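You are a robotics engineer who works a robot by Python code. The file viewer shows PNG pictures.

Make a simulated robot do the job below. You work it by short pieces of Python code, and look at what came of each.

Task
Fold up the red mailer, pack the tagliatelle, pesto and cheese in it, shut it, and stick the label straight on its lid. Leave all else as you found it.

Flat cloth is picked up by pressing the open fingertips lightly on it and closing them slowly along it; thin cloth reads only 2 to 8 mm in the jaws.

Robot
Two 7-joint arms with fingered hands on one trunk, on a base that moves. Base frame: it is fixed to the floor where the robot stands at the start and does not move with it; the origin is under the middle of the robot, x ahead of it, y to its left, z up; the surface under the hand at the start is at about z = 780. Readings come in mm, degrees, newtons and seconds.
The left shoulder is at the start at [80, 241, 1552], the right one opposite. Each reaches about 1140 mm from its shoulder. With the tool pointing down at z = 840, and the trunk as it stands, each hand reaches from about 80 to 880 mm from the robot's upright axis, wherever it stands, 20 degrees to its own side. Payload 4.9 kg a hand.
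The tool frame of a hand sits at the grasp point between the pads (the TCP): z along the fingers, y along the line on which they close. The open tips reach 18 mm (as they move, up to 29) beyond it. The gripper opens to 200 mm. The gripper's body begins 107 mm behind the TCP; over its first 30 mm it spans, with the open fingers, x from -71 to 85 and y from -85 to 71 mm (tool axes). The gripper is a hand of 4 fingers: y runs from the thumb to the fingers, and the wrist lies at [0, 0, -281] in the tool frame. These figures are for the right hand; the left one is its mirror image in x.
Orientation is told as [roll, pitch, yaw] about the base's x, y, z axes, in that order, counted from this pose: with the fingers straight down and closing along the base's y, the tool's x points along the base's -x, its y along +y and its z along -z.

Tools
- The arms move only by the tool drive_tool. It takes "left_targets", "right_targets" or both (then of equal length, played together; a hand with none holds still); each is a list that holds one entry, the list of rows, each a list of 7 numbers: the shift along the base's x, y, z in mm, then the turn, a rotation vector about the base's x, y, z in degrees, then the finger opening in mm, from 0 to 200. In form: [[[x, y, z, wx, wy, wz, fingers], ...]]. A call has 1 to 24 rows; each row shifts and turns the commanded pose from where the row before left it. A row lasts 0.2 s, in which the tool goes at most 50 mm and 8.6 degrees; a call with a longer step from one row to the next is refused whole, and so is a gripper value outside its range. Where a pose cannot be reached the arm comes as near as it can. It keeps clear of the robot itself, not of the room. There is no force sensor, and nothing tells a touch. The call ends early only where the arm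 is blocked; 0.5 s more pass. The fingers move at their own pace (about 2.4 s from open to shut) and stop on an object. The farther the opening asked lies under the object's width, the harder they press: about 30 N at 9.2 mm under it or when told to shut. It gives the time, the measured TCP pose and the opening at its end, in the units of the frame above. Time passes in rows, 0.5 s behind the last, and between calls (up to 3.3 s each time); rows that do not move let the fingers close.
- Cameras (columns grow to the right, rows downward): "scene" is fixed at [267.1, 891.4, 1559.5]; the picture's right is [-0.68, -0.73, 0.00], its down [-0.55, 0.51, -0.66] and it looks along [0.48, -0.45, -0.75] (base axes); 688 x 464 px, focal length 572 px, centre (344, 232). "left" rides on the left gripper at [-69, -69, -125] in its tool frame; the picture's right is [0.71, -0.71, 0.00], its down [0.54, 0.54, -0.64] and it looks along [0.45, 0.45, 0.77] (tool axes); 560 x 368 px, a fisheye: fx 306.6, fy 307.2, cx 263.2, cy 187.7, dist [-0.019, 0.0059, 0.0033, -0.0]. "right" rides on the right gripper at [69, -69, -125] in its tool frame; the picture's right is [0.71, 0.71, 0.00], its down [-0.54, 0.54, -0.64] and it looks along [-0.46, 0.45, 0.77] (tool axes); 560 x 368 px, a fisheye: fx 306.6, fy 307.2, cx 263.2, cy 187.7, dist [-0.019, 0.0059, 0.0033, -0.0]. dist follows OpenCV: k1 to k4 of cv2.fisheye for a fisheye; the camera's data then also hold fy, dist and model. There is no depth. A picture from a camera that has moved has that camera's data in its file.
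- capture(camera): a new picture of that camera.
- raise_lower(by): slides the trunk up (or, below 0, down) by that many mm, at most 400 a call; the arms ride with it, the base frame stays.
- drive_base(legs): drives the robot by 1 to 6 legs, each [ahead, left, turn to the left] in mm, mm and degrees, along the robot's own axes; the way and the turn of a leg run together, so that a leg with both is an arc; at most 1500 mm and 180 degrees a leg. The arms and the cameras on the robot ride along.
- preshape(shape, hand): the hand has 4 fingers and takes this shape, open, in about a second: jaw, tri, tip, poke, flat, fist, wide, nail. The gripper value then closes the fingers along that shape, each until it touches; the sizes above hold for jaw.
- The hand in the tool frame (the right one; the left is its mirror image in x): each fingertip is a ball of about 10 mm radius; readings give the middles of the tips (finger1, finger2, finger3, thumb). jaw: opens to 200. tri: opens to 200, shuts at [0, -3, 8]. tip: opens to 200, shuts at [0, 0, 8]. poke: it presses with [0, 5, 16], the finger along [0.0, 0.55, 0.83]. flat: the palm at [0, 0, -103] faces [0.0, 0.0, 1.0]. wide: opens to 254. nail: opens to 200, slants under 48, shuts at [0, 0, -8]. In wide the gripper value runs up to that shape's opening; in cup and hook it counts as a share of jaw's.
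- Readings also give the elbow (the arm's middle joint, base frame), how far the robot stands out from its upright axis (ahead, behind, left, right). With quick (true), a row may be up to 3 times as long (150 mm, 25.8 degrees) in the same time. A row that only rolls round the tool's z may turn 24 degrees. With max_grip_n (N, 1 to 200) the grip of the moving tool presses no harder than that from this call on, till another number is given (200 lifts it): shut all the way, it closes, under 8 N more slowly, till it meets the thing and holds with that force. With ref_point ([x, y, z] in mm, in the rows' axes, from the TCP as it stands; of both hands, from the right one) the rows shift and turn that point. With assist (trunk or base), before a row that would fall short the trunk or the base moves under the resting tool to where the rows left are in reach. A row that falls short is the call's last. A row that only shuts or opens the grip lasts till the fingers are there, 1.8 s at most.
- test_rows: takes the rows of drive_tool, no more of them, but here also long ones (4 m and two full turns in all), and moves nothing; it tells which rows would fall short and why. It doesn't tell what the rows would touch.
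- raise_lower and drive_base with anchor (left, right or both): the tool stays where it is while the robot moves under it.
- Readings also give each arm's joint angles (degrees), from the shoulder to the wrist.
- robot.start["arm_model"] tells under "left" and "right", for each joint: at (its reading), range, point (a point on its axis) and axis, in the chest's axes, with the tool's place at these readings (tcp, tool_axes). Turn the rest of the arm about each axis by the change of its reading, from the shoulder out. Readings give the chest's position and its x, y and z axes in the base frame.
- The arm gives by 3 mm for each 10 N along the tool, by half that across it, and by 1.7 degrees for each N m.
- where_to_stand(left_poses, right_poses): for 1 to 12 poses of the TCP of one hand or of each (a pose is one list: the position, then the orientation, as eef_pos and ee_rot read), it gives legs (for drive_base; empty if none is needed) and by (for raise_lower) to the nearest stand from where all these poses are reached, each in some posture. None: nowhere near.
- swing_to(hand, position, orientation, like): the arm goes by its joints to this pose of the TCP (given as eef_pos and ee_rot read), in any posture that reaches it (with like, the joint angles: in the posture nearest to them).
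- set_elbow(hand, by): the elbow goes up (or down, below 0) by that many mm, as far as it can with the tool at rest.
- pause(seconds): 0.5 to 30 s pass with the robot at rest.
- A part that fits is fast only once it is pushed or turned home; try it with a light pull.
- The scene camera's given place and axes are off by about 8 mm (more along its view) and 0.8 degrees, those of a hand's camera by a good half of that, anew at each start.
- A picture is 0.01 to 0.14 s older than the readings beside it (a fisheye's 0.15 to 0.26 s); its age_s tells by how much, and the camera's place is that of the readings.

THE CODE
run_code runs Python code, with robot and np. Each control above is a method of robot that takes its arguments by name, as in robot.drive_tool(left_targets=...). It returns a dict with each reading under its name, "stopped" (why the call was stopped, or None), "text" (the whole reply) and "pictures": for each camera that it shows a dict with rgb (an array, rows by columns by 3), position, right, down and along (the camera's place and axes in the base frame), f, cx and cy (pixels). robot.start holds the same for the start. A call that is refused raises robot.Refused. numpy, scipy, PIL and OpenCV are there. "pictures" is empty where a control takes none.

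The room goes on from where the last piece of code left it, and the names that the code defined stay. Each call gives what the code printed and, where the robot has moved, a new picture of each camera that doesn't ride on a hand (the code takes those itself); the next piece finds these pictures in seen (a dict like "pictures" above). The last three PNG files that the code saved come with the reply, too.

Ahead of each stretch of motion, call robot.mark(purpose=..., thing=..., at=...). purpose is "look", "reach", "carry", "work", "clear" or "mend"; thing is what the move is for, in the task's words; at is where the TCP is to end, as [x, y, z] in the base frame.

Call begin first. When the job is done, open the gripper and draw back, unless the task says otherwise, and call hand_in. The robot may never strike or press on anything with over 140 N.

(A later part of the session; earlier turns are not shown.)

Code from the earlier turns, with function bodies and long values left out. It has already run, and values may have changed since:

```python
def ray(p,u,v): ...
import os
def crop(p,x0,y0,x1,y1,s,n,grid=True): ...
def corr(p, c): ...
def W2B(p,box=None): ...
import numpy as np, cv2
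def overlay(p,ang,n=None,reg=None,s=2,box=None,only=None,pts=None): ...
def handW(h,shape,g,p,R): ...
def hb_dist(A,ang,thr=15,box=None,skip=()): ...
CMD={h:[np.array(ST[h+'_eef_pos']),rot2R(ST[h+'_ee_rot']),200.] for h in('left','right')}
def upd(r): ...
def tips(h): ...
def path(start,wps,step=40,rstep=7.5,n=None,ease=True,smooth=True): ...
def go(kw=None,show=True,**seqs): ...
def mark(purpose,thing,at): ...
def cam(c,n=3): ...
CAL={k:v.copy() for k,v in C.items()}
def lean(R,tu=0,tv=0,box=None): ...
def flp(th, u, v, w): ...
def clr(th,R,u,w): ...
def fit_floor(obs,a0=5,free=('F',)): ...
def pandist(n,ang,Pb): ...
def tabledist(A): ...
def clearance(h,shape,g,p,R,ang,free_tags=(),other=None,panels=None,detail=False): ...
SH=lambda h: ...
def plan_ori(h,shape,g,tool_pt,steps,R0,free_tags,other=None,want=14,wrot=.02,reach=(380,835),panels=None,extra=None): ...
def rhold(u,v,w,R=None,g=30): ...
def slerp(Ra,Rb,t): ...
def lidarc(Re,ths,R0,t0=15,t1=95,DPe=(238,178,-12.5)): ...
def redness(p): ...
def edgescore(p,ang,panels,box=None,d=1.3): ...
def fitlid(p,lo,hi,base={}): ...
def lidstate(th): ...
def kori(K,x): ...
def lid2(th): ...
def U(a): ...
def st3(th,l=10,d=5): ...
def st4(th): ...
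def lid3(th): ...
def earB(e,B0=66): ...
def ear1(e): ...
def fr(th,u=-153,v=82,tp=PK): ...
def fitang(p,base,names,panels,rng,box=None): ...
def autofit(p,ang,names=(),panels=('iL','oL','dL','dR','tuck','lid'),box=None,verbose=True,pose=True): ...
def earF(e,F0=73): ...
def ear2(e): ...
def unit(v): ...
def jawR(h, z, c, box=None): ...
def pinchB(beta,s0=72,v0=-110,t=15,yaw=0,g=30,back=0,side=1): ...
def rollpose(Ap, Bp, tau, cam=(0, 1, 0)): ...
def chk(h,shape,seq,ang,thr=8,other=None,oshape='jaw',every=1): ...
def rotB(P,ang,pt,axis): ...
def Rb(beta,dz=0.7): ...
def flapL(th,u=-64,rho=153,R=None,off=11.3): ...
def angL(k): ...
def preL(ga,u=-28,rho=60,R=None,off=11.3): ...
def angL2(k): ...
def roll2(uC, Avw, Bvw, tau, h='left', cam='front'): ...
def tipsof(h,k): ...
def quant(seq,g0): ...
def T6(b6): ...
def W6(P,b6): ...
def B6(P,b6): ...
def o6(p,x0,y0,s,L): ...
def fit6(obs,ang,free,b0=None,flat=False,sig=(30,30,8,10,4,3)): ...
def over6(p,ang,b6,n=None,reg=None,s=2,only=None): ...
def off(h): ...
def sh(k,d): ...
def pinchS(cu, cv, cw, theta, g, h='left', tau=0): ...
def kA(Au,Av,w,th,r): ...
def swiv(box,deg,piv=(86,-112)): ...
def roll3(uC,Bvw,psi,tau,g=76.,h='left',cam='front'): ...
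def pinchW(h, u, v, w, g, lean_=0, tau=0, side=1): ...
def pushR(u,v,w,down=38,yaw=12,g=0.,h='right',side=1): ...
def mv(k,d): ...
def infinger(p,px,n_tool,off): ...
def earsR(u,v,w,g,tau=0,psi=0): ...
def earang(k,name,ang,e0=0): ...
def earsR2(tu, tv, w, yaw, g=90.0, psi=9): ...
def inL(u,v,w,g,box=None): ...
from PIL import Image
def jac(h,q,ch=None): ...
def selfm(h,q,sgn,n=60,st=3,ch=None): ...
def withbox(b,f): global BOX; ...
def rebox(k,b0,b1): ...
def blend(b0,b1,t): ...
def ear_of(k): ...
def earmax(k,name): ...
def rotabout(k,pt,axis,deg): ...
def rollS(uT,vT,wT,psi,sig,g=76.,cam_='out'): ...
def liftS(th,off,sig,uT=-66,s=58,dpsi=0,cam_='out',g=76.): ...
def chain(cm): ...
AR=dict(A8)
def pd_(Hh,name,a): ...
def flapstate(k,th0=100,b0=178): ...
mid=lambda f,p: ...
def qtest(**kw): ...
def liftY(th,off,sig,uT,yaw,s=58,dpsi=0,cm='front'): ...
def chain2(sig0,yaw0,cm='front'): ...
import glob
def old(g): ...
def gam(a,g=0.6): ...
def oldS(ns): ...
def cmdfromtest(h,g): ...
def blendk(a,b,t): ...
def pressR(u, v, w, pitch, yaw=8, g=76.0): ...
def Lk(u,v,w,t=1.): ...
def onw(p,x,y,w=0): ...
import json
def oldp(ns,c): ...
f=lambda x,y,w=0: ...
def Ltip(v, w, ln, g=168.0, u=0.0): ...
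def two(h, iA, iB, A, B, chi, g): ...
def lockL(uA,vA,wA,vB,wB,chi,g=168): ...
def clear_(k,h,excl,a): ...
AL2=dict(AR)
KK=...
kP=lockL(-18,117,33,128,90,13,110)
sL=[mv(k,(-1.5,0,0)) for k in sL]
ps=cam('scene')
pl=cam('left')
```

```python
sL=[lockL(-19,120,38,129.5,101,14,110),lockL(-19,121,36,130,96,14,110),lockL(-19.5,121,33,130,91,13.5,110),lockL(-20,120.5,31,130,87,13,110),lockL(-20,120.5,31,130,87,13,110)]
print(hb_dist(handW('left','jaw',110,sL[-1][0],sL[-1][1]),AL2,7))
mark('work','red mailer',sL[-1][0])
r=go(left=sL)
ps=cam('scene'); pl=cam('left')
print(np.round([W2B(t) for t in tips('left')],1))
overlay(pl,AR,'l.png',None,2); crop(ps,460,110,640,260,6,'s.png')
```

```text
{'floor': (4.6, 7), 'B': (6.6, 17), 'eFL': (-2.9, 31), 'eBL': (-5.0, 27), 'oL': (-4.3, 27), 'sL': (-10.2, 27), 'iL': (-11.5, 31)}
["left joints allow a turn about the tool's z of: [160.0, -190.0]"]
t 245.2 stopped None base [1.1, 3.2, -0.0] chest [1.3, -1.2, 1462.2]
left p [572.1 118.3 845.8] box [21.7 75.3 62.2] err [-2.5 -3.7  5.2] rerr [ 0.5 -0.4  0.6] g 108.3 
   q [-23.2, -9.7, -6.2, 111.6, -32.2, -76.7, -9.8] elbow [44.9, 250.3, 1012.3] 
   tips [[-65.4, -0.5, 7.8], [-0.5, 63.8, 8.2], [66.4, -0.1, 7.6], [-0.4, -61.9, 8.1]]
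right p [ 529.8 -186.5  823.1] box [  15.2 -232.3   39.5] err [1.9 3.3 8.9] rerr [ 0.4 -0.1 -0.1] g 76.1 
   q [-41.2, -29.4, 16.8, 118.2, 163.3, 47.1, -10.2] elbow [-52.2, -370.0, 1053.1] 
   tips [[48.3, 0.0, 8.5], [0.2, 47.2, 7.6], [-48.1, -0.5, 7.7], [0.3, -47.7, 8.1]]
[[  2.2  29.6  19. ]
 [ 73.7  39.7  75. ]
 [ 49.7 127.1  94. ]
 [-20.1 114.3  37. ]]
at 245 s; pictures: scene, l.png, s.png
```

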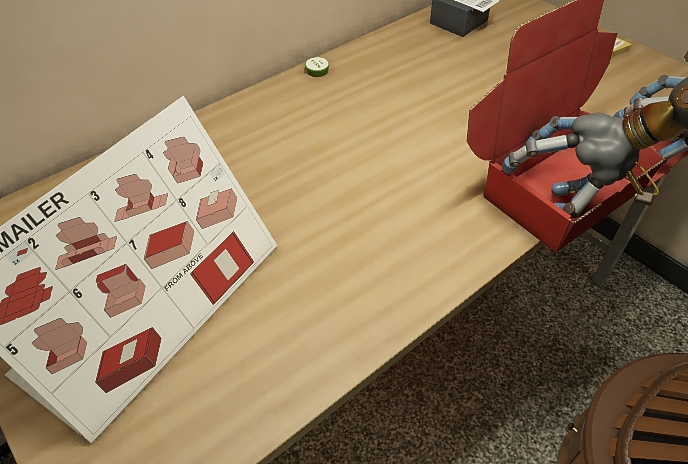

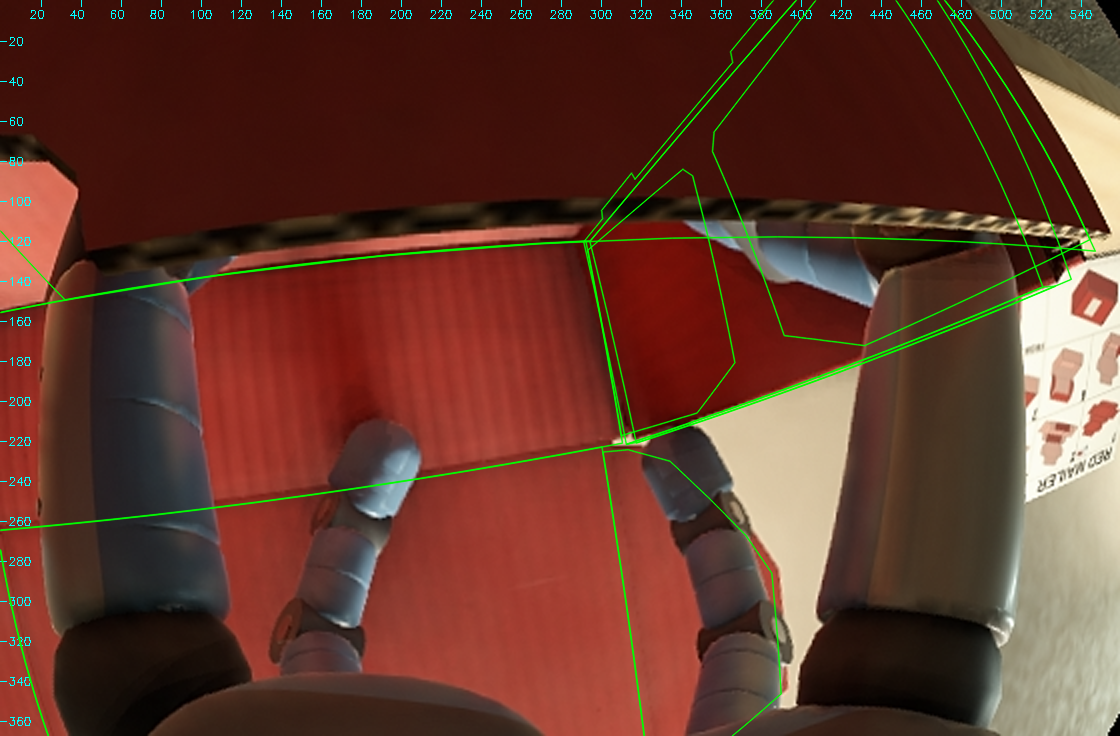

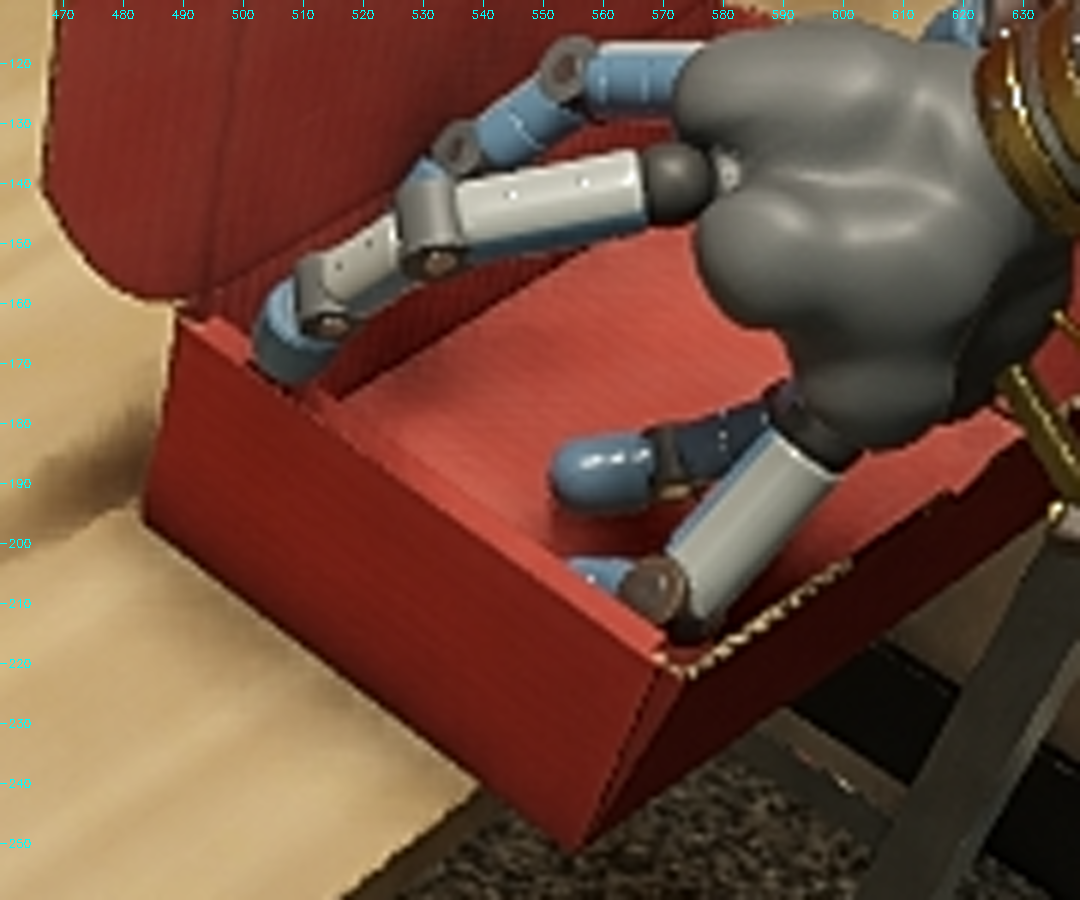

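```python
def topL(uB,vB,wB,vA,wA,chi,g=110):
    d=(g/2+10)*2**.5; return lockL(uB-np.sqrt(d*d-(vB-vA)**2-(wB-wA)**2),vA,wA,vB,wB,chi,g)
print(tipsof('left',CMD['left']).round(1))
s0=[topL(53,130,84,123,29,13),topL(53,130,84,123,29,13),topL(53,129.5,85,115,32,13)]
s1=path(s0[-1],[topL(53,129,86.5,104,48,13),topL(53,129,87,101,80,13),topL(52,129,87,110,101,13),topL(52,129,87,126,102,12),topL(51,129,87.5,129,88,12)],step=18,rstep=7)
sL=s0+s1
for k in sL:
    Hh=handW('left','jaw',k[2],k[0],k[1]); o=hb_dist(Hh[~np.isin(Hh[:,4],(27,22))],AR,7); print(tipsof('left',k)[2:].round().tolist(),o)
print(qtest(left=sL))
```

```text
[[  4.2  33.3  14.6]
 [ 76.4  42.8  70.6]
 [ 52.3 130.   87. ]
 [-20.  120.5  31. ]]
[[53.0, 130.0, 84.0], [-20.0, 123.0, 29.0]] {'floor': (2.4, 7), 'eFL': (-6.2, 31), 'oL': (-4.2, 31), 'sL': (2.1, 30), 'iL': (-11.2, 32)}
[[53.0, 130.0, 84.0], [-20.0, 123.0, 29.0]] {'floor': (2.4, 7), 'eFL': (-6.2, 31), 'oL': (-4.2, 31), 'sL': (2.1, 30), 'iL': (-11.2, 32)}
[[53.0, 129.0, 85.0], [-21.0, 115.0, 32.0]] {'floor': (5.1, 7), 'B': (0.8, 17), 'lid': (2.5, 12), 'eFL': (4.1, 31), 'oL': (6.1, 31), 'iL': (-2.3, 31)}
[[53.0, 129.0, 85.0], [-22.0, 112.0, 36.0]] {'B': (-1.4, 17), 'lid': (-1.0, 11), 'iL': (1.5, 31)}
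[[53.0, 129.0, 86.0], [-26.0, 106.0, 45.0]] {'B': (-6.1, 12), 'lid': (-7.3, 11)}
[[54.0, 129.0, 87.0], [-28.0, 103.0, 55.0]] {'B': (-8.5, 12), 'lid': (-10.7, 11)}
[[54.0, 129.0, 87.0], [-31.0, 102.0, 65.0]] {'B': (-8.5, 12), 'lid': (-11.6, 11)}
[[54.0, 129.0, 87.0], [-33.0, 101.0, 76.0]] {'B': (-7.3, 12), 'lid': (-11.6, 10)}
[[53.0, 128.0, 88.0], [-35.0, 103.0, 87.0]] {'B': (-6.1, 11), 'lid': (-11.7, 11)}
[[53.0, 129.0, 88.0], [-36.0, 107.0, 97.0]] {'B': (-2.6, 11), 'lid': (-11.0, 10)}
[[52.0, 129.0, 87.0], [-38.0, 115.0, 102.0]] {'B': (5.6, 11), 'lid': (-4.5, 50)}
[[52.0, 129.0, 87.0], [-39.0, 126.0, 102.0]] {'lid': (3.3, 50), 'sL': (5.6, 37), 'iL': (6.8, 37)}
[[51.0, 129.0, 88.0], [-41.0, 128.0, 93.0]] {'eFL': (1.4, 37), 'oL': (-1.0, 37), 'sL': (-3.4, 37), 'iL': (-1.5, 37)}
[[51.0, 129.0, 88.0], [-41.0, 129.0, 88.0]] {'eFL': (-3.6, 37), 'oL': (-5.4, 37), 'sL': (-8.4, 37), 'iL': (-5.4, 37)}
OK
at 245 s; pictures: scene
```

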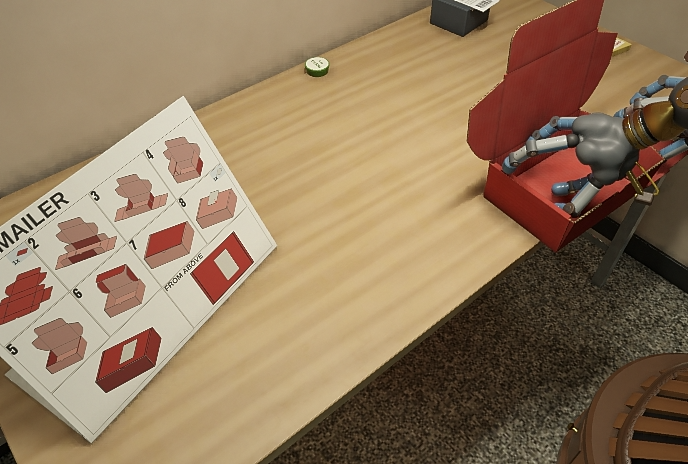

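```python
s0=[topL(53,130,84,123,29,13),topL(53,130,84,123,29,13),topL(52,129,86,117,32,13),topL(50,128,95,114.5,36,13.5)]
KK=[topL(47,122,103,110,40,14),topL(48,108,101,104,40,14),topL(52,101,86,102,37,12,113),topL(57,100,62,102,32,8,128),topL(62,102,36,102,24,4,150),Ltip(103,17,0.5,166),Ltip(103,15,0,166)]
s1=path(s0[-1],KK,step=25,rstep=7.5)
sL=s0+s1
for k in sL:
    Hh=handW('left','jaw',k[2],k[0],k[1]); o=hb_dist(Hh[~np.isin(Hh[:,4],(27,22))],AR,7); print(round(k[2]),tipsof('left',k)[2:].round().tolist(),o)
print(qtest(left=sL))
```

```text
110 [[53.0, 130.0, 84.0], [-20.0, 123.0, 29.0]] {'floor': (2.4, 7), 'eFL': (-6.2, 31), 'oL': (-4.2, 31), 'sL': (2.1, 30), 'iL': (-11.2, 32)}
110 [[53.0, 130.0, 84.0], [-20.0, 123.0, 29.0]] {'floor': (2.4, 7), 'eFL': (-6.2, 31), 'oL': (-4.2, 31), 'sL': (2.1, 30), 'iL': (-11.2, 32)}
110 [[52.0, 129.0, 86.0], [-21.0, 117.0, 32.0]] {'floor': (5.3, 7), 'B': (4.5, 17), 'lid': (6.7, 12), 'eFL': (1.3, 31), 'oL': (3.3, 31), 'iL': (-5.1, 31)}
110 [[50.0, 128.0, 95.0], [-19.0, 114.0, 36.0]] {'B': (3.2, 17), 'lid': (4.2, 17), 'eFL': (5.0, 31), 'oL': (7.0, 31), 'iL': (-1.4, 31)}
110 [[47.0, 122.0, 103.0], [-19.0, 110.0, 40.0]] {'lid': (6.9, 17), 'iL': (3.2, 31)}
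110 [[48.0, 108.0, 101.0], [-21.0, 104.0, 40.0]] {'F': (5.7, 30), 'iL': (6.0, 31)}
112 [[50.0, 103.0, 92.0], [-26.0, 102.0, 39.0]] {'F': (6.8, 30), 'iL': (6.2, 31)}
116 [[53.0, 101.0, 82.0], [-31.0, 102.0, 36.0]] {'iL': (5.7, 31)}
123 [[55.0, 100.0, 71.0], [-38.0, 102.0, 34.0]] {'iL': (5.7, 31)}
131 [[58.0, 101.0, 59.0], [-46.0, 102.0, 31.0]] {'iL': (5.3, 31)}
145 [[61.0, 101.0, 43.0], [-54.0, 102.0, 26.0]] {'floor': (6.1, 7), 'iL': (6.5, 31)}
160 [[64.0, 102.0, 25.0], [-63.0, 102.0, 20.0]] {'floor': (6.3, 7)}
166 [[66.0, 103.0, 15.0], [-66.0, 103.0, 15.0]] {'floor': (5.0, 7), 'iL': (6.4, 31)}
OK
at 245 s; pictures: scene
```

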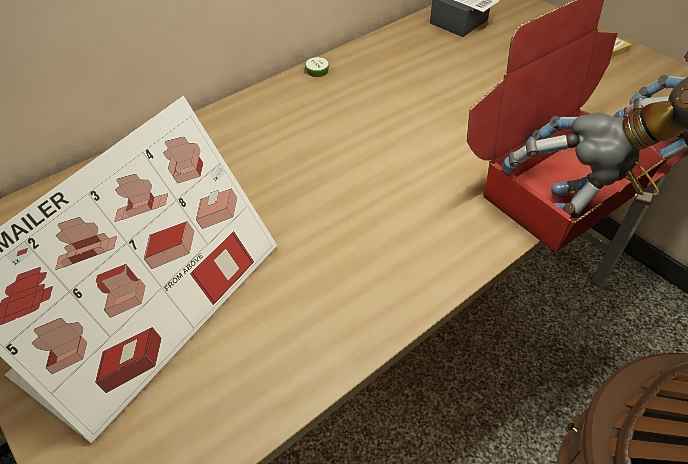

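```python
r=go(left=sL[:6]); rest=sL[6:]
ps=cam('scene'); pl=cam('left')
print(np.round([W2B(t) for t in tips('left')],1))
overlay(pl,AR,'l.png',None,2); crop(ps,460,110,640,260,6,'s.png')
Image.fromarray(gam(pl['rgb'])).resize((1120,736),Image.LANCZOS).save('l2.png')
```

```text
["left joints allow a turn about the tool's z of: [170.0, -190.0]"]
t 247.1 stopped None base [1.1, 3.3, -0.0] chest [0.6, 0.2, 1461.8]
left p [567.1 102.1 852.4] box [18.6 58.7 68.8] err [-0.1 -0.9  0.8] rerr [-0.  -0.   0.3] g 108.2 
   q [-24.6, -12.0, -7.0, 113.2, -34.2, -72.4, -9.8] elbow [30.3, 257.5, 1014.8] 
   tips [[-64.3, -0.2, 8.5], [-0.5, 63.8, 8.2], [63.9, 0.1, 7.8], [0.5, -64.1, 8.5]]
right p [ 530.7 -186.7  825.7] box [  16.1 -232.4   42.1] err [ 2.8  3.1 11.5] rerr [ 0.2 -0.1 -0.1] g 75.2 
   q [-41.2, -29.4, 16.8, 118.3, 163.4, 47.4, -10.4] elbow [-50.5, -372.8, 1056.9] 
   tips [[48.3, 0.0, 8.5], [0.1, 48.7, 9.1], [-48.1, -0.5, 7.7], [0.3, -47.7, 8.1]]
[[ -0.2  15.5  24.2]
 [ 67.2  19.5  84.3]
 [ 47.4 106.2 101.3]
 [-19.8 102.7  41.1]]
at 247 s; pictures: scene, l.png, s.png, l2.png
```

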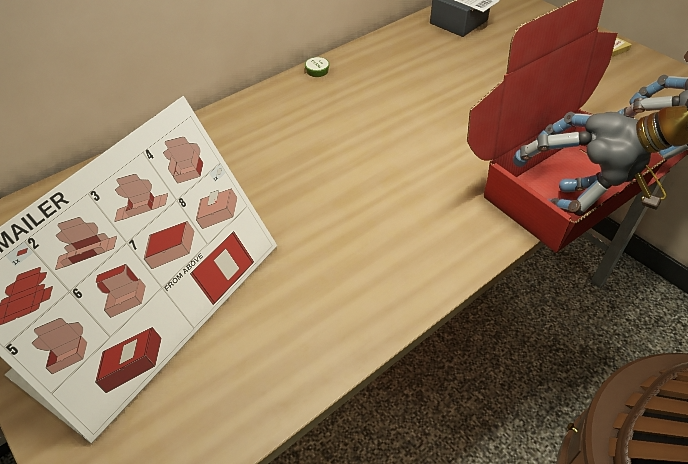

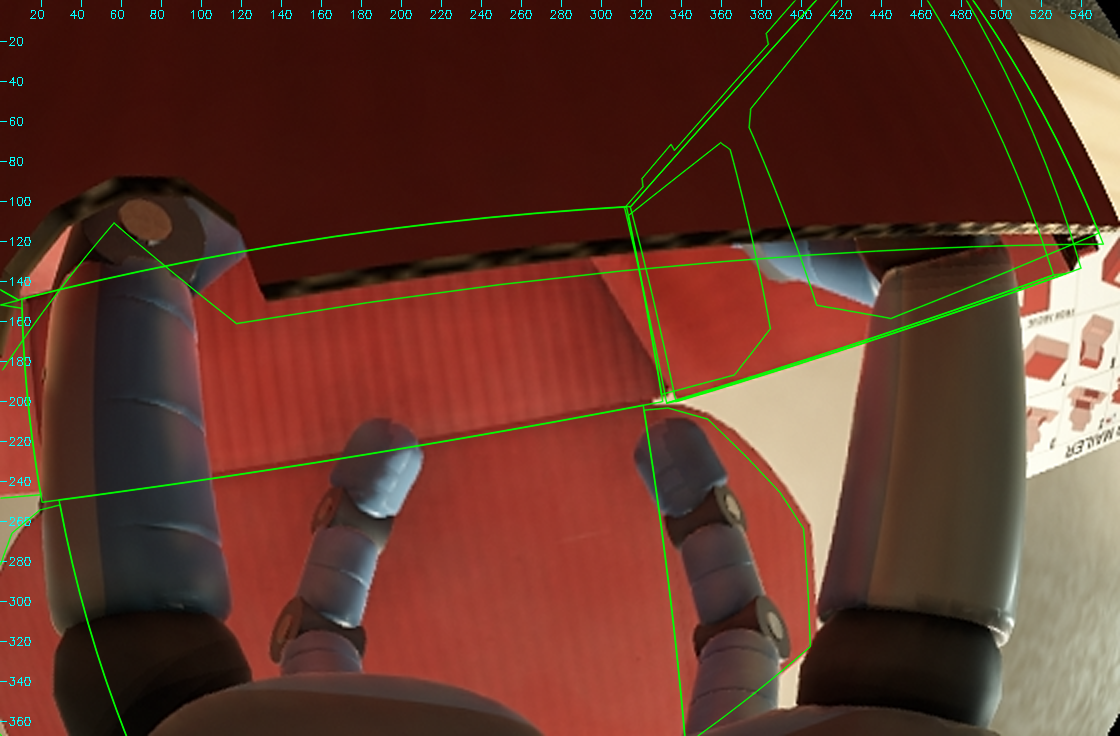

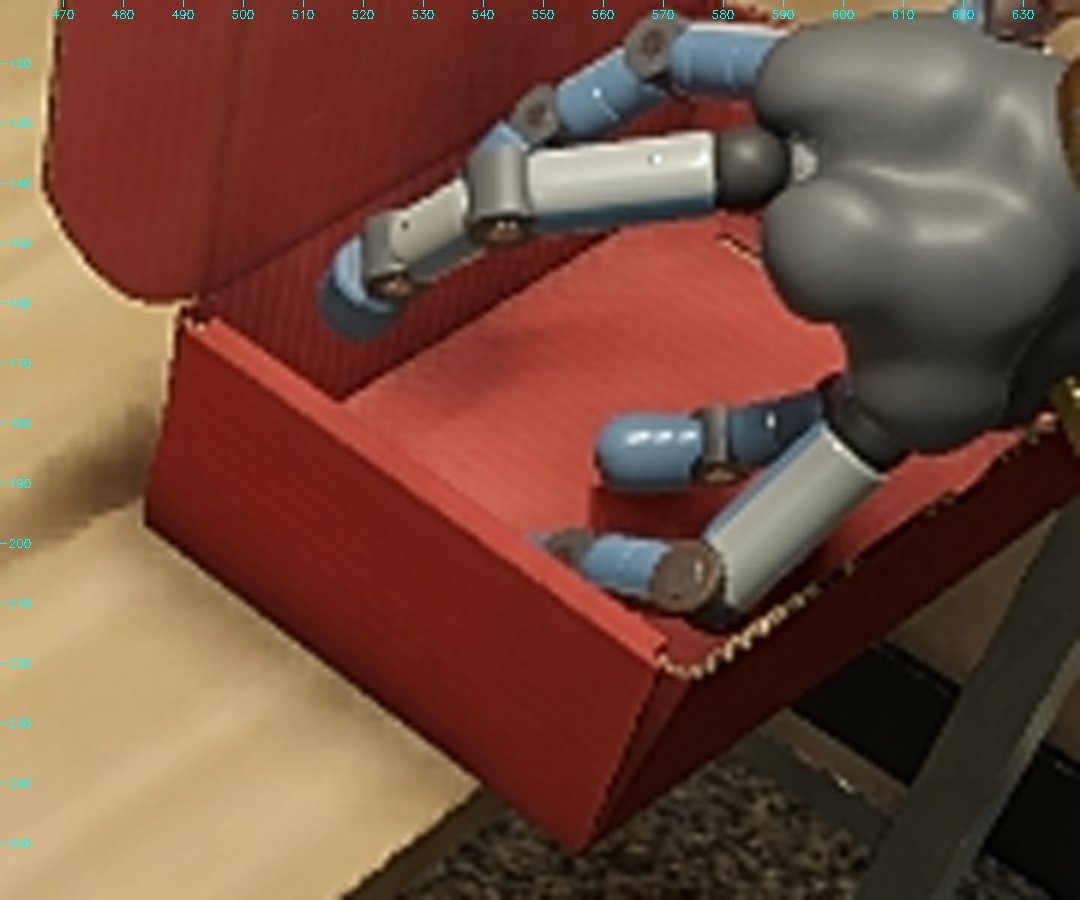

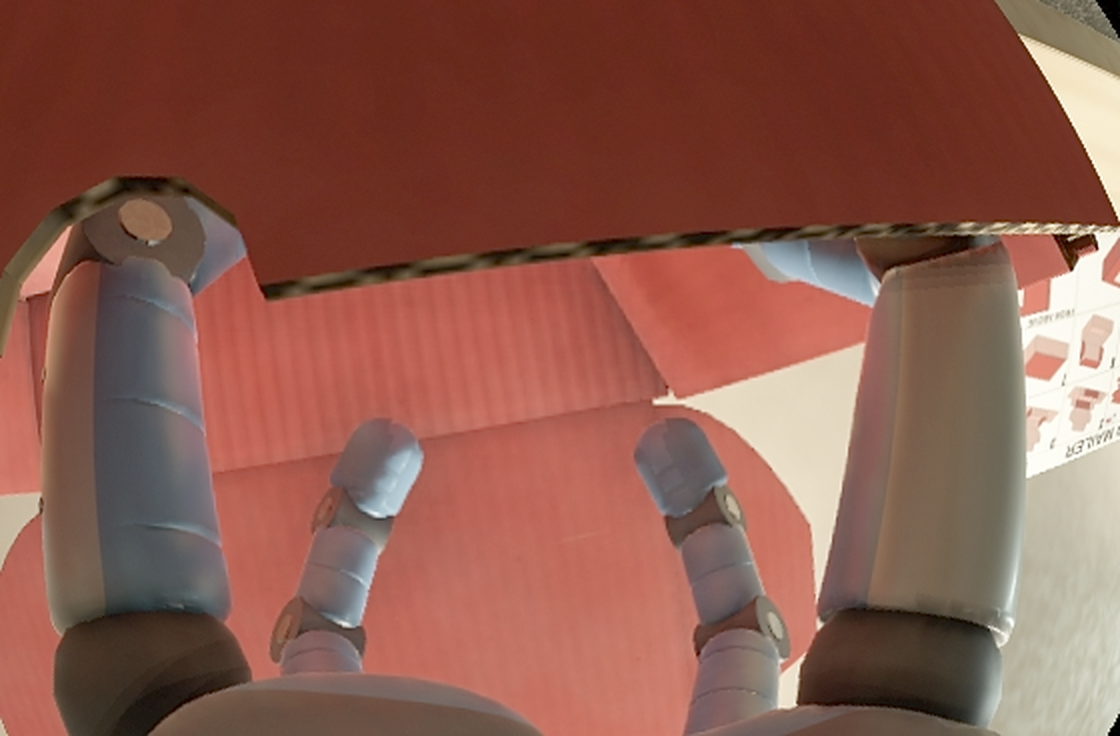

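```python
fs=sorted(glob.glob('pics/*.png'),key=lambda f:int(os.path.basename(f).split('_')[0]))
lf=[int(os.path.basename(f).split('_')[0]) for f in fs if 'left' in f][-9:]; print(lf)
def oldpic(ns,c):
    d=json.load(open('pics/%03d_%s.json'%(ns[0],c))); d={k:(np.array(v) if isinstance(v,list) else v) for k,v in d.items()}; d['rgb']=old([ns,c]); return corr(d,CAL[c])
PH=[oldpic(lf[i:i+3],'left') for i in (0,3,6)]
ims=[gam(p['rgb'][105:165,500:560],0.5) for p in PH]
Image.fromarray(np.hstack(ims)).resize((180*8,60*8),Image.BICUBIC).save('a.png')
ims=[gam(p['rgb'][100:230,x:x+80],0.55) for p,x in zip(PH,(270,275,280))]
Image.fromarray(np.hstack(ims)).resize((240*6,130*6),Image.BICUBIC).save('b.png')
```

```text
[849, 850, 851, 857, 858, 859, 869, 870, 871]
at 247 s; pictures: a.png, b.png
```

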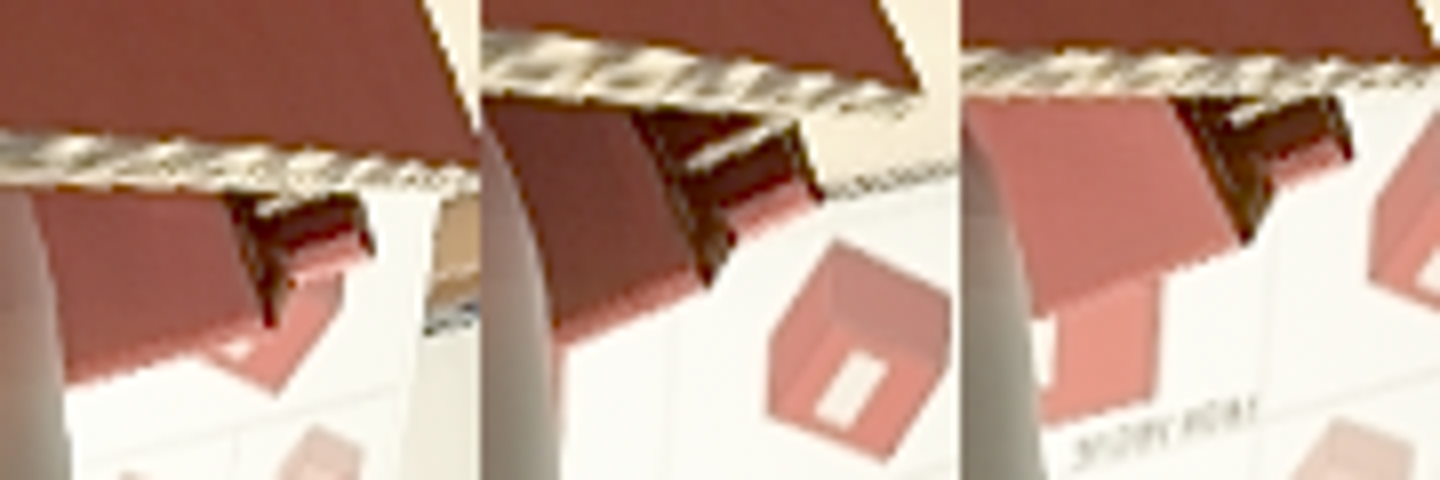

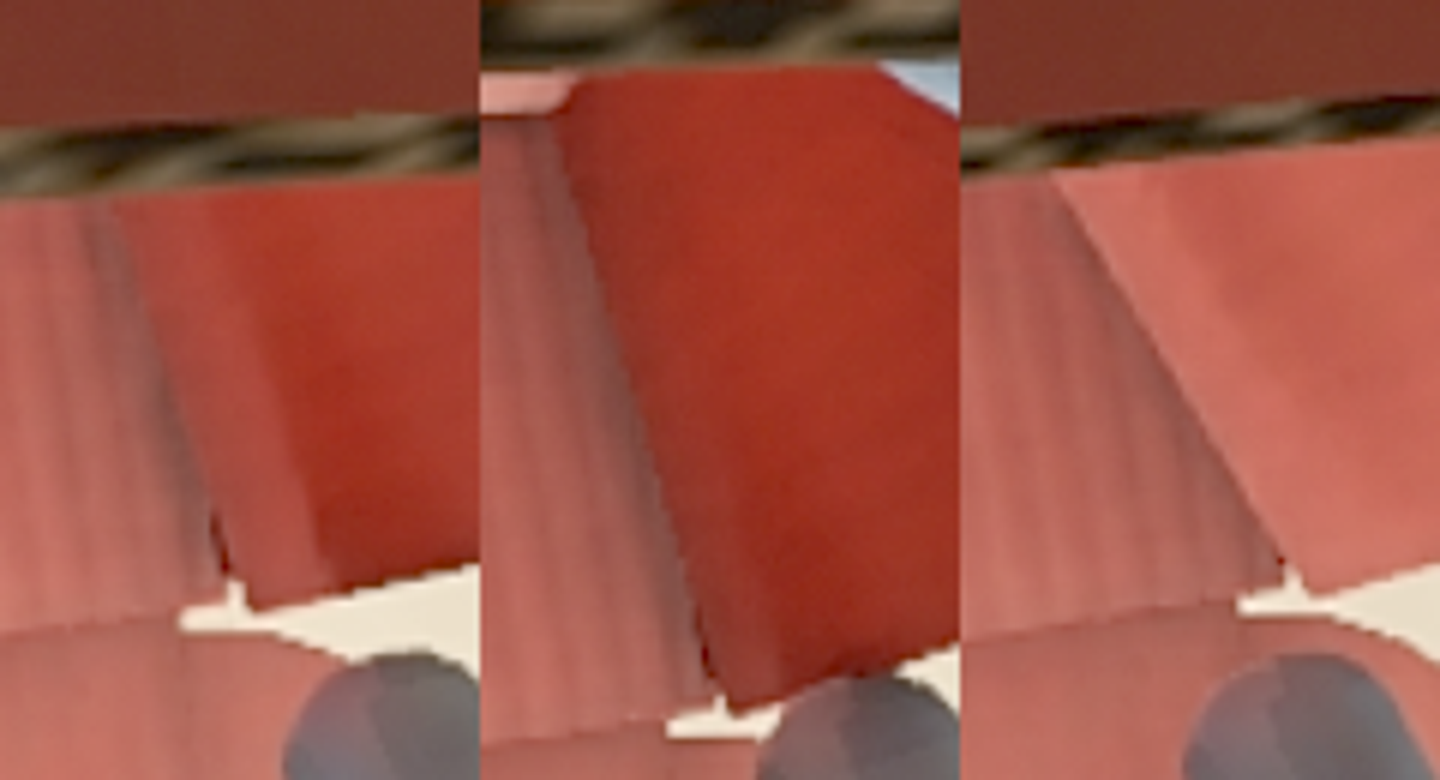

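```python
def onu(p,x,y,u):
    o=np.array(p['position'],float); d=ray(p,x,y); ob=W2B(o); db=W2B(o+d*100)-ob; return (ob+db*(u-ob[0])/db[0]).round(1)
X0=(270,275,280)
def P6(i,X,Y): return X0[i]+(X-480*i)/6-.5,100+Y/6-.5
for i,L in enumerate([[('lid edge',181,612,94.5),('B top',226,580,94),('top',255,610,83),('edge',118,210,81)],[('lid edge',668,722,94.5),('B top',718,697,94),('top',735,715,83),('edge',556,117,80),('crease',500,116,86),('bot',580,76,60)],[('lid edge',1239,599,94.5),('B top',1286,562,94),('top',1310,597,83),('edge',1052,175,81)]]):
    print(i,[(n,onu(PH[i],*P6(i,X,Y),u).tolist()) for n,X,Y,u in L])
```

```text
0 [('lid edge', [94.5, 126.6, 80.3]), ('B top', [94.0, 133.9, 77.2]), ('top', [83.0, 131.2, 82.1]), ('edge', [81.0, 121.8, 29.1])]
1 [('lid edge', [94.5, 126.2, 81.1]), ('B top', [94.0, 133.9, 79.1]), ('top', [83.0, 130.2, 82.6]), ('edge', [80.0, 122.8, 1.8]), ('crease', [86.0, 117.6, -1.5]), ('bot', [60.0, 117.7, 5.6])]
2 [('lid edge', [94.5, 126.1, 81.3]), ('B top', [94.0, 134.0, 77.5]), ('top', [83.0, 130.9, 83.4]), ('edge', [81.0, 106.7, 23.4])]
at 247 s; pictures: none, as the robot has not moved
```

```python
BOX=np.array([542.2,49.5,783.6,-6.7])
sL=[lockL(-19,107,37,116,102,16,110),lockL(-17,114,33,127,100,16,110),lockL(-16,119,33,130,100,16,110),lockL(-16,121,34,131,100.5,16,110)]
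for k in sL:
    Hh=handW('left','jaw',k[2],k[0],k[1]); o=hb_dist(Hh[~np.isin(Hh[:,4],(27,22))],AR,7); print(round(k[2]),tipsof('left',k)[2:].round().tolist(),o)
print(qtest(left=sL))
r=go(left=sL)
pl=cam('left'); ps=cam('scene')
print(np.round([W2B(t) for t in tips('left')],1))
overlay(pl,AR,'l.png',None,2); crop(ps,460,110,640,260,6,'s.png')
Image.fromarray(gam(pl['rgb'][100:240,260:380],0.55)).resize((720,840),Image.BICUBIC).save('l2.png')
```

```text
110 [[45.0, 116.0, 102.0], [-19.0, 107.0, 37.0]] {'F': (4.7, 30), 'iL': (6.0, 31)}
110 [[45.0, 127.0, 100.0], [-17.0, 114.0, 33.0]] {'floor': (5.7, 7), 'F': (4.7, 50), 'B': (3.4, 17), 'lid': (3.4, 17), 'eFL': (6.0, 37), 'iL': (-0.4, 37)}
110 [[46.0, 130.0, 100.0], [-16.0, 119.0, 33.0]] {'floor': (5.7, 7), 'F': (4.3, 50), 'B': (4.7, 17), 'lid': (4.8, 17), 'eFL': (1.0, 37), 'oL': (3.0, 37), 'iL': (-5.4, 37)}
110 [[47.0, 131.0, 100.0], [-16.0, 121.0, 34.0]] {'floor': (6.5, 7), 'F': (5.2, 30), 'B': (5.6, 17), 'lid': (5.7, 17), 'eFL': (-1.1, 31), 'oL': (0.9, 31), 'iL': (-7.5, 31)}
OK
["left joints allow a turn about the tool's z of: [170.0, -180.0]"]
t 248.4 stopped None base [1.1, 3.1, -0.0] chest [0.9, -0.9, 1461.4]
left p [576.8 120.6 846.7] box [26.1 74.7 63.1] err [-0.8 -6.1 -0.7] rerr [-0.5  0.2  0.5] g 106.8 
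   q [-24.0, -11.5, -8.1, 109.7, -42.0, -71.5, 0.6] elbow [34.6, 253.5, 1018.0] 
   tips [[-64.3, -0.2, 8.5], [-0.5, 63.8, 8.2], [63.9, 0.1, 7.8], [-0.3, -60.7, 7.3]]
right p [ 530.8 -187.2  825.5] box [  16.3 -236.4   41.9] err [ 2.9  2.6 11.3] rerr [ 0.3 -0.2 -0.1] g 75.8 
   q [-41.1, -29.3, 16.7, 118.3, 163.2, 47.3, -10.2] elbow [-51.8, -370.4, 1054.8] 
   tips [[48.3, 0.0, 8.5], [0.1, 46.8, 8.2], [-49.3, 0.2, 8.2], [0.3, -47.7, 8.1]]
[[ 16.6  30.8  16.3]
 [ 78.   41.6  81.6]
 [ 45.8 124.5  98.7]
 [-13.9 111.3  34.9]]
at 248 s; pictures: scene, l.png, s.png, l2.png
```

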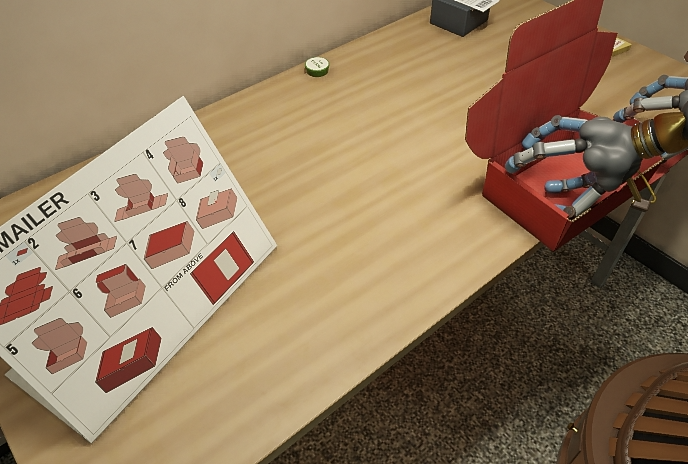

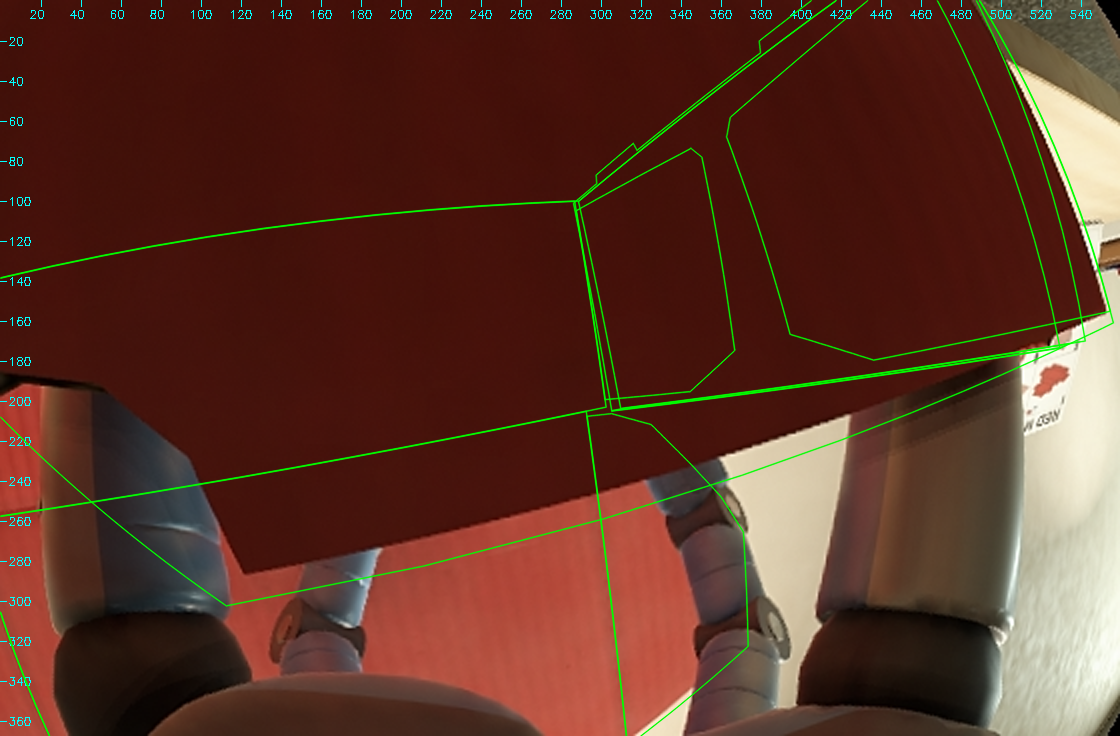

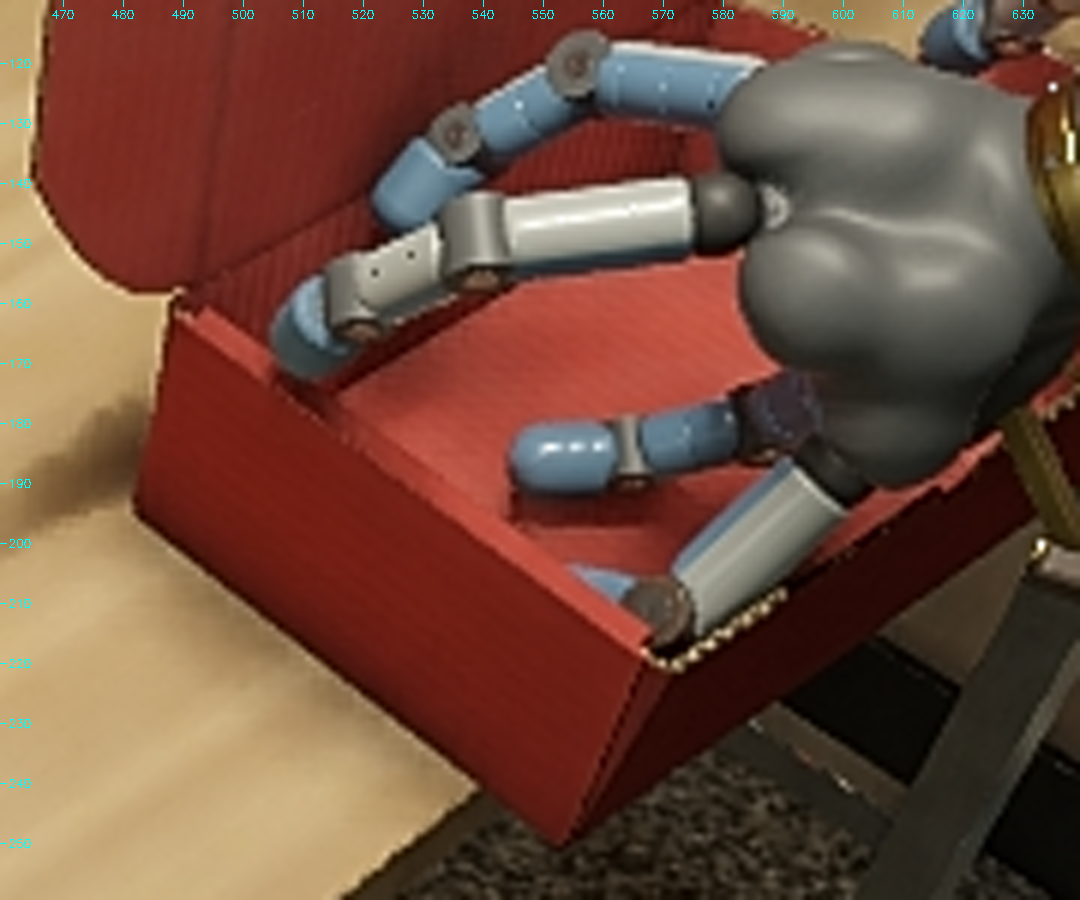

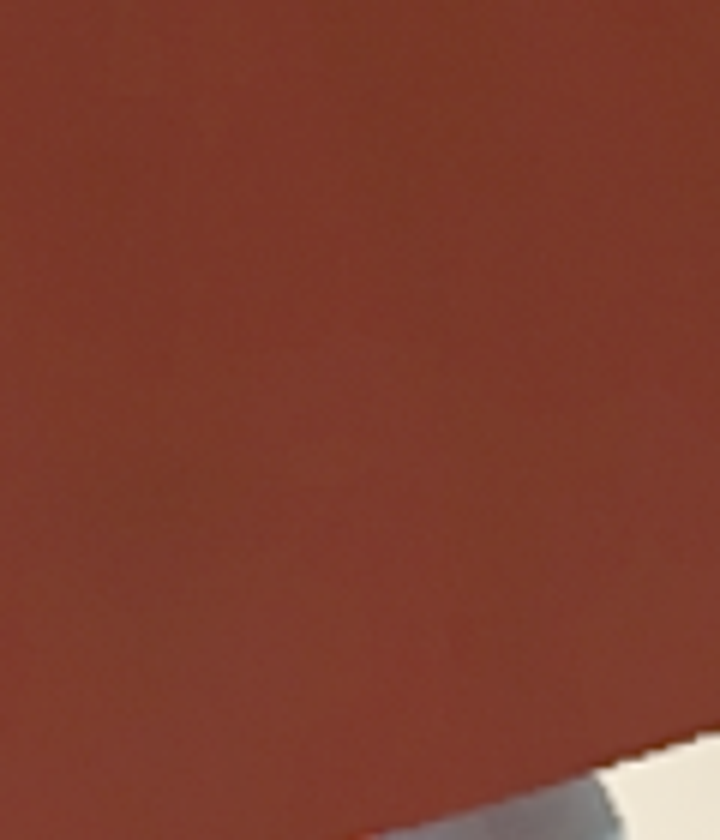

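```python
sL=[lockL(-14,120.5,34,133.5,98,15.5,110),lockL(-14,120,33,134,92,15,110),lockL(-14.5,119.5,31,134,86,14.5,110),lockL(-15,119,29,133.5,82,14,110),lockL(-15,119,29,133.5,82,14,110)]
for k in sL:
    Hh=handW('left','jaw',k[2],k[0],k[1]); o=hb_dist(Hh[~np.isin(Hh[:,4],(27,22))],AR,7); print(round(k[2]),tipsof('left',k)[2:].round().tolist(),o)
r=go(left=sL)
pl=cam('left'); ps=cam('scene')
print(np.round([W2B(t) for t in tips('left')],1))
overlay(pl,AR,'l.png',None,2); crop(ps,460,110,640,260,6,'s.png')
Image.fromarray(gam(pl['rgb'][100:240,260:380],0.55)).resize((720,840),Image.BICUBIC).save('l2.png')
```

```text
110 [[51.0, 133.0, 98.0], [-14.0, 120.0, 34.0]] {'floor': (6.4, 7), 'B': (-0.8, 17), 'lid': (-0.4, 17), 'eFL': (-0.5, 37), 'oL': (1.5, 37), 'iL': (-6.9, 37)}
110 [[55.0, 134.0, 92.0], [-14.0, 120.0, 33.0]] {'floor': (4.8, 7), 'B': (-4.3, 17), 'lid': (-2.8, 12), 'eFL': (0.0, 37), 'oL': (2.0, 37), 'iL': (-6.4, 37)}
110 [[58.0, 134.0, 86.0], [-15.0, 119.0, 31.0]] {'floor': (2.6, 7), 'B': (-5.9, 17), 'lid': (-4.2, 12), 'eFL': (0.4, 31), 'oL': (2.4, 31), 'iL': (-6.0, 31)}
110 [[59.0, 133.0, 82.0], [-15.0, 119.0, 29.0]] {'floor': (0.8, 7), 'B': (-6.1, 17), 'lid': (-4.3, 11), 'eFL': (0.5, 31), 'oL': (2.5, 31), 'iL': (-5.9, 31)}
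110 [[59.0, 133.0, 82.0], [-15.0, 119.0, 29.0]] {'floor': (0.8, 7), 'B': (-6.1, 17), 'lid': (-4.3, 11), 'eFL': (0.5, 31), 'oL': (2.5, 31), 'iL': (-5.9, 31)}
["left joints allow a turn about the tool's z of: [160.0, -180.0]"]
t 249.9 stopped None base [1.0, 3.3, -0.0] chest [-1.5, -0.8, 1461.4]
left p [581.6 122.5 843.2] box [30.6 77.1 59.6] err [-2.6 -3.6  6.8] rerr [-0.2 -1.4  0.4] g 109.2 
   q [-22.2, -7.1, -6.8, 109.4, -32.5, -79.8, -7.4] elbow [67.4, 242.1, 1015.1] 
   tips [[-64.3, -0.2, 8.5], [1.4, 60.8, 7.8], [68.4, -0.3, 7.4], [0.1, -63.2, 7.5]]
right p [ 530.2 -186.8  825.4] box [  15.7 -236.1   41.8] err [ 2.3  3.  11.2] rerr [ 0.4 -0.3  0.2] g 75.2 
   q [-41.3, -29.4, 16.9, 118.1, 163.5, 46.9, -10.4] elbow [-50.3, -372.5, 1054.4] 
   tips [[48.3, 0.0, 8.5], [0.1, 46.8, 8.2], [-48.4, 0.3, 8.7], [0.3, -47.7, 8.1]]
[[ 14.3  30.8  17.2]
 [ 83.3  48.2  71.8]
 [ 56.1 132.4  91.7]
 [-15.6 113.8  35.6]]
at 250 s; pictures: scene, l.png, s.png, l2.png
```

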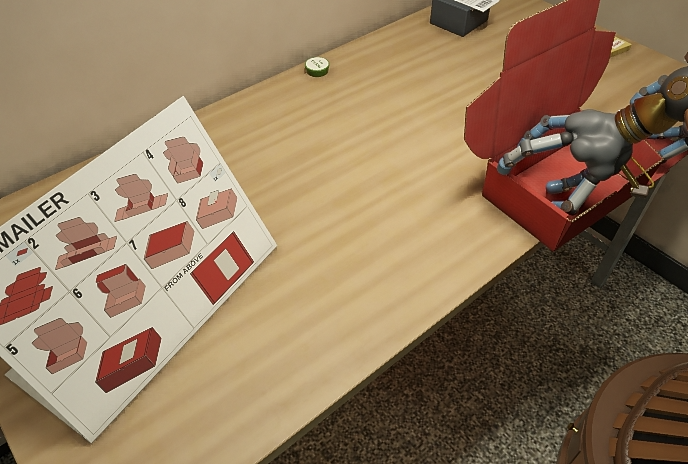

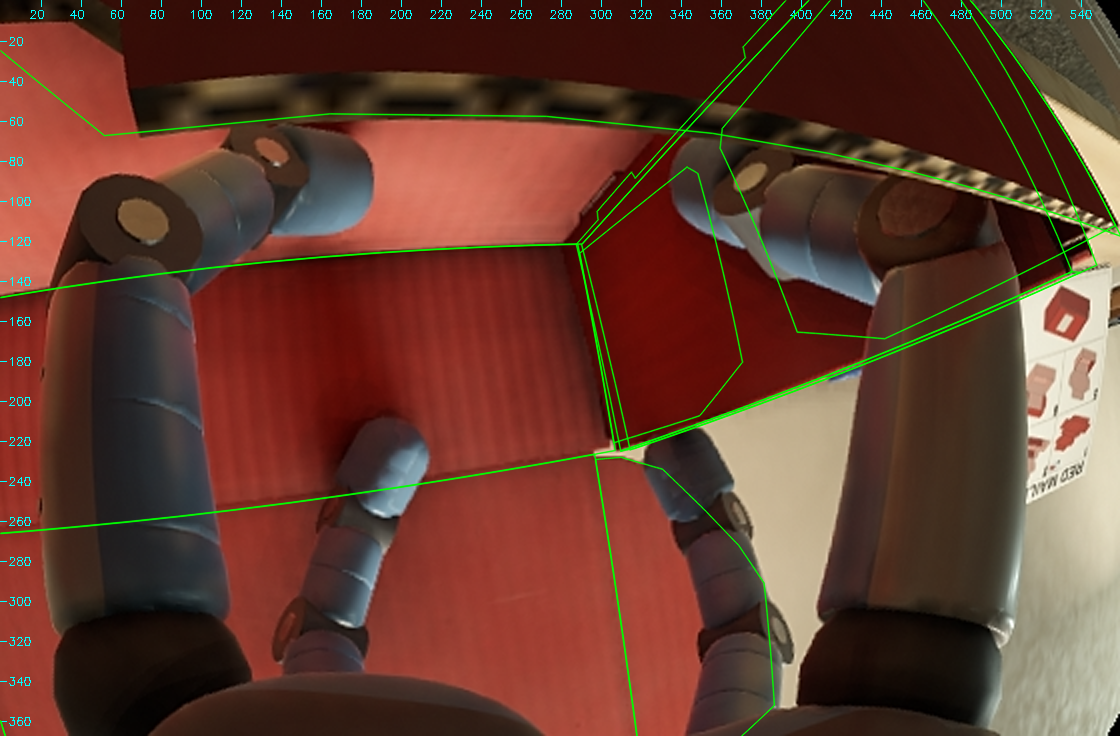

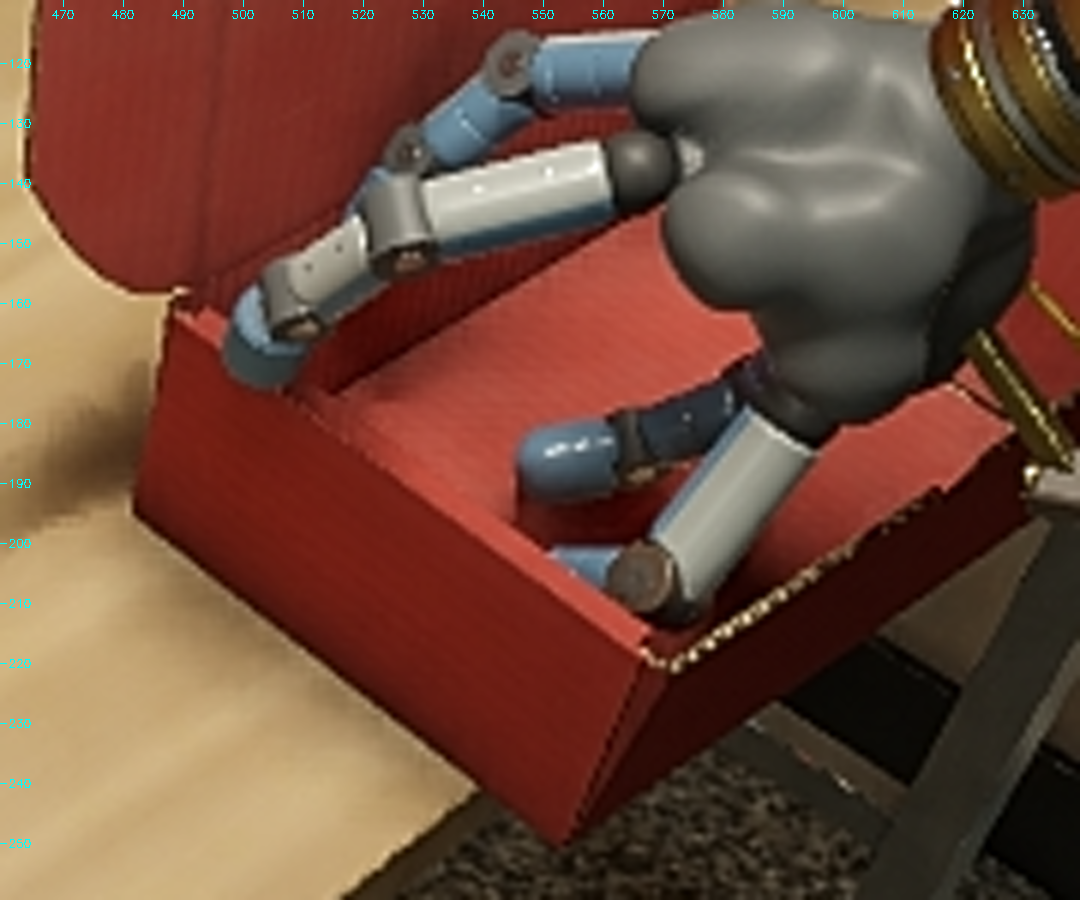

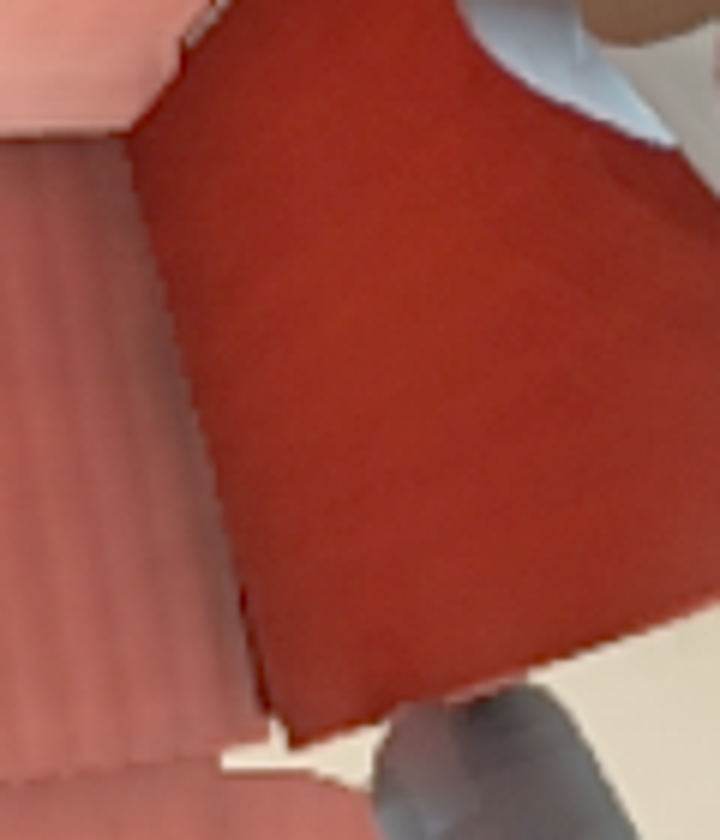

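```python
pl=cam('left',8)
Image.fromarray(gam(pl['rgb'][55:135,270:350],0.5)).resize((1040,1040),Image.BICUBIC).save('l2.png')
Image.fromarray(gam(pl['rgb'][100:150,505:560],0.5)).resize((880,800),Image.BICUBIC).save('l3.png')
```

```text
at 250 s; pictures: l2.png, l3.png
```

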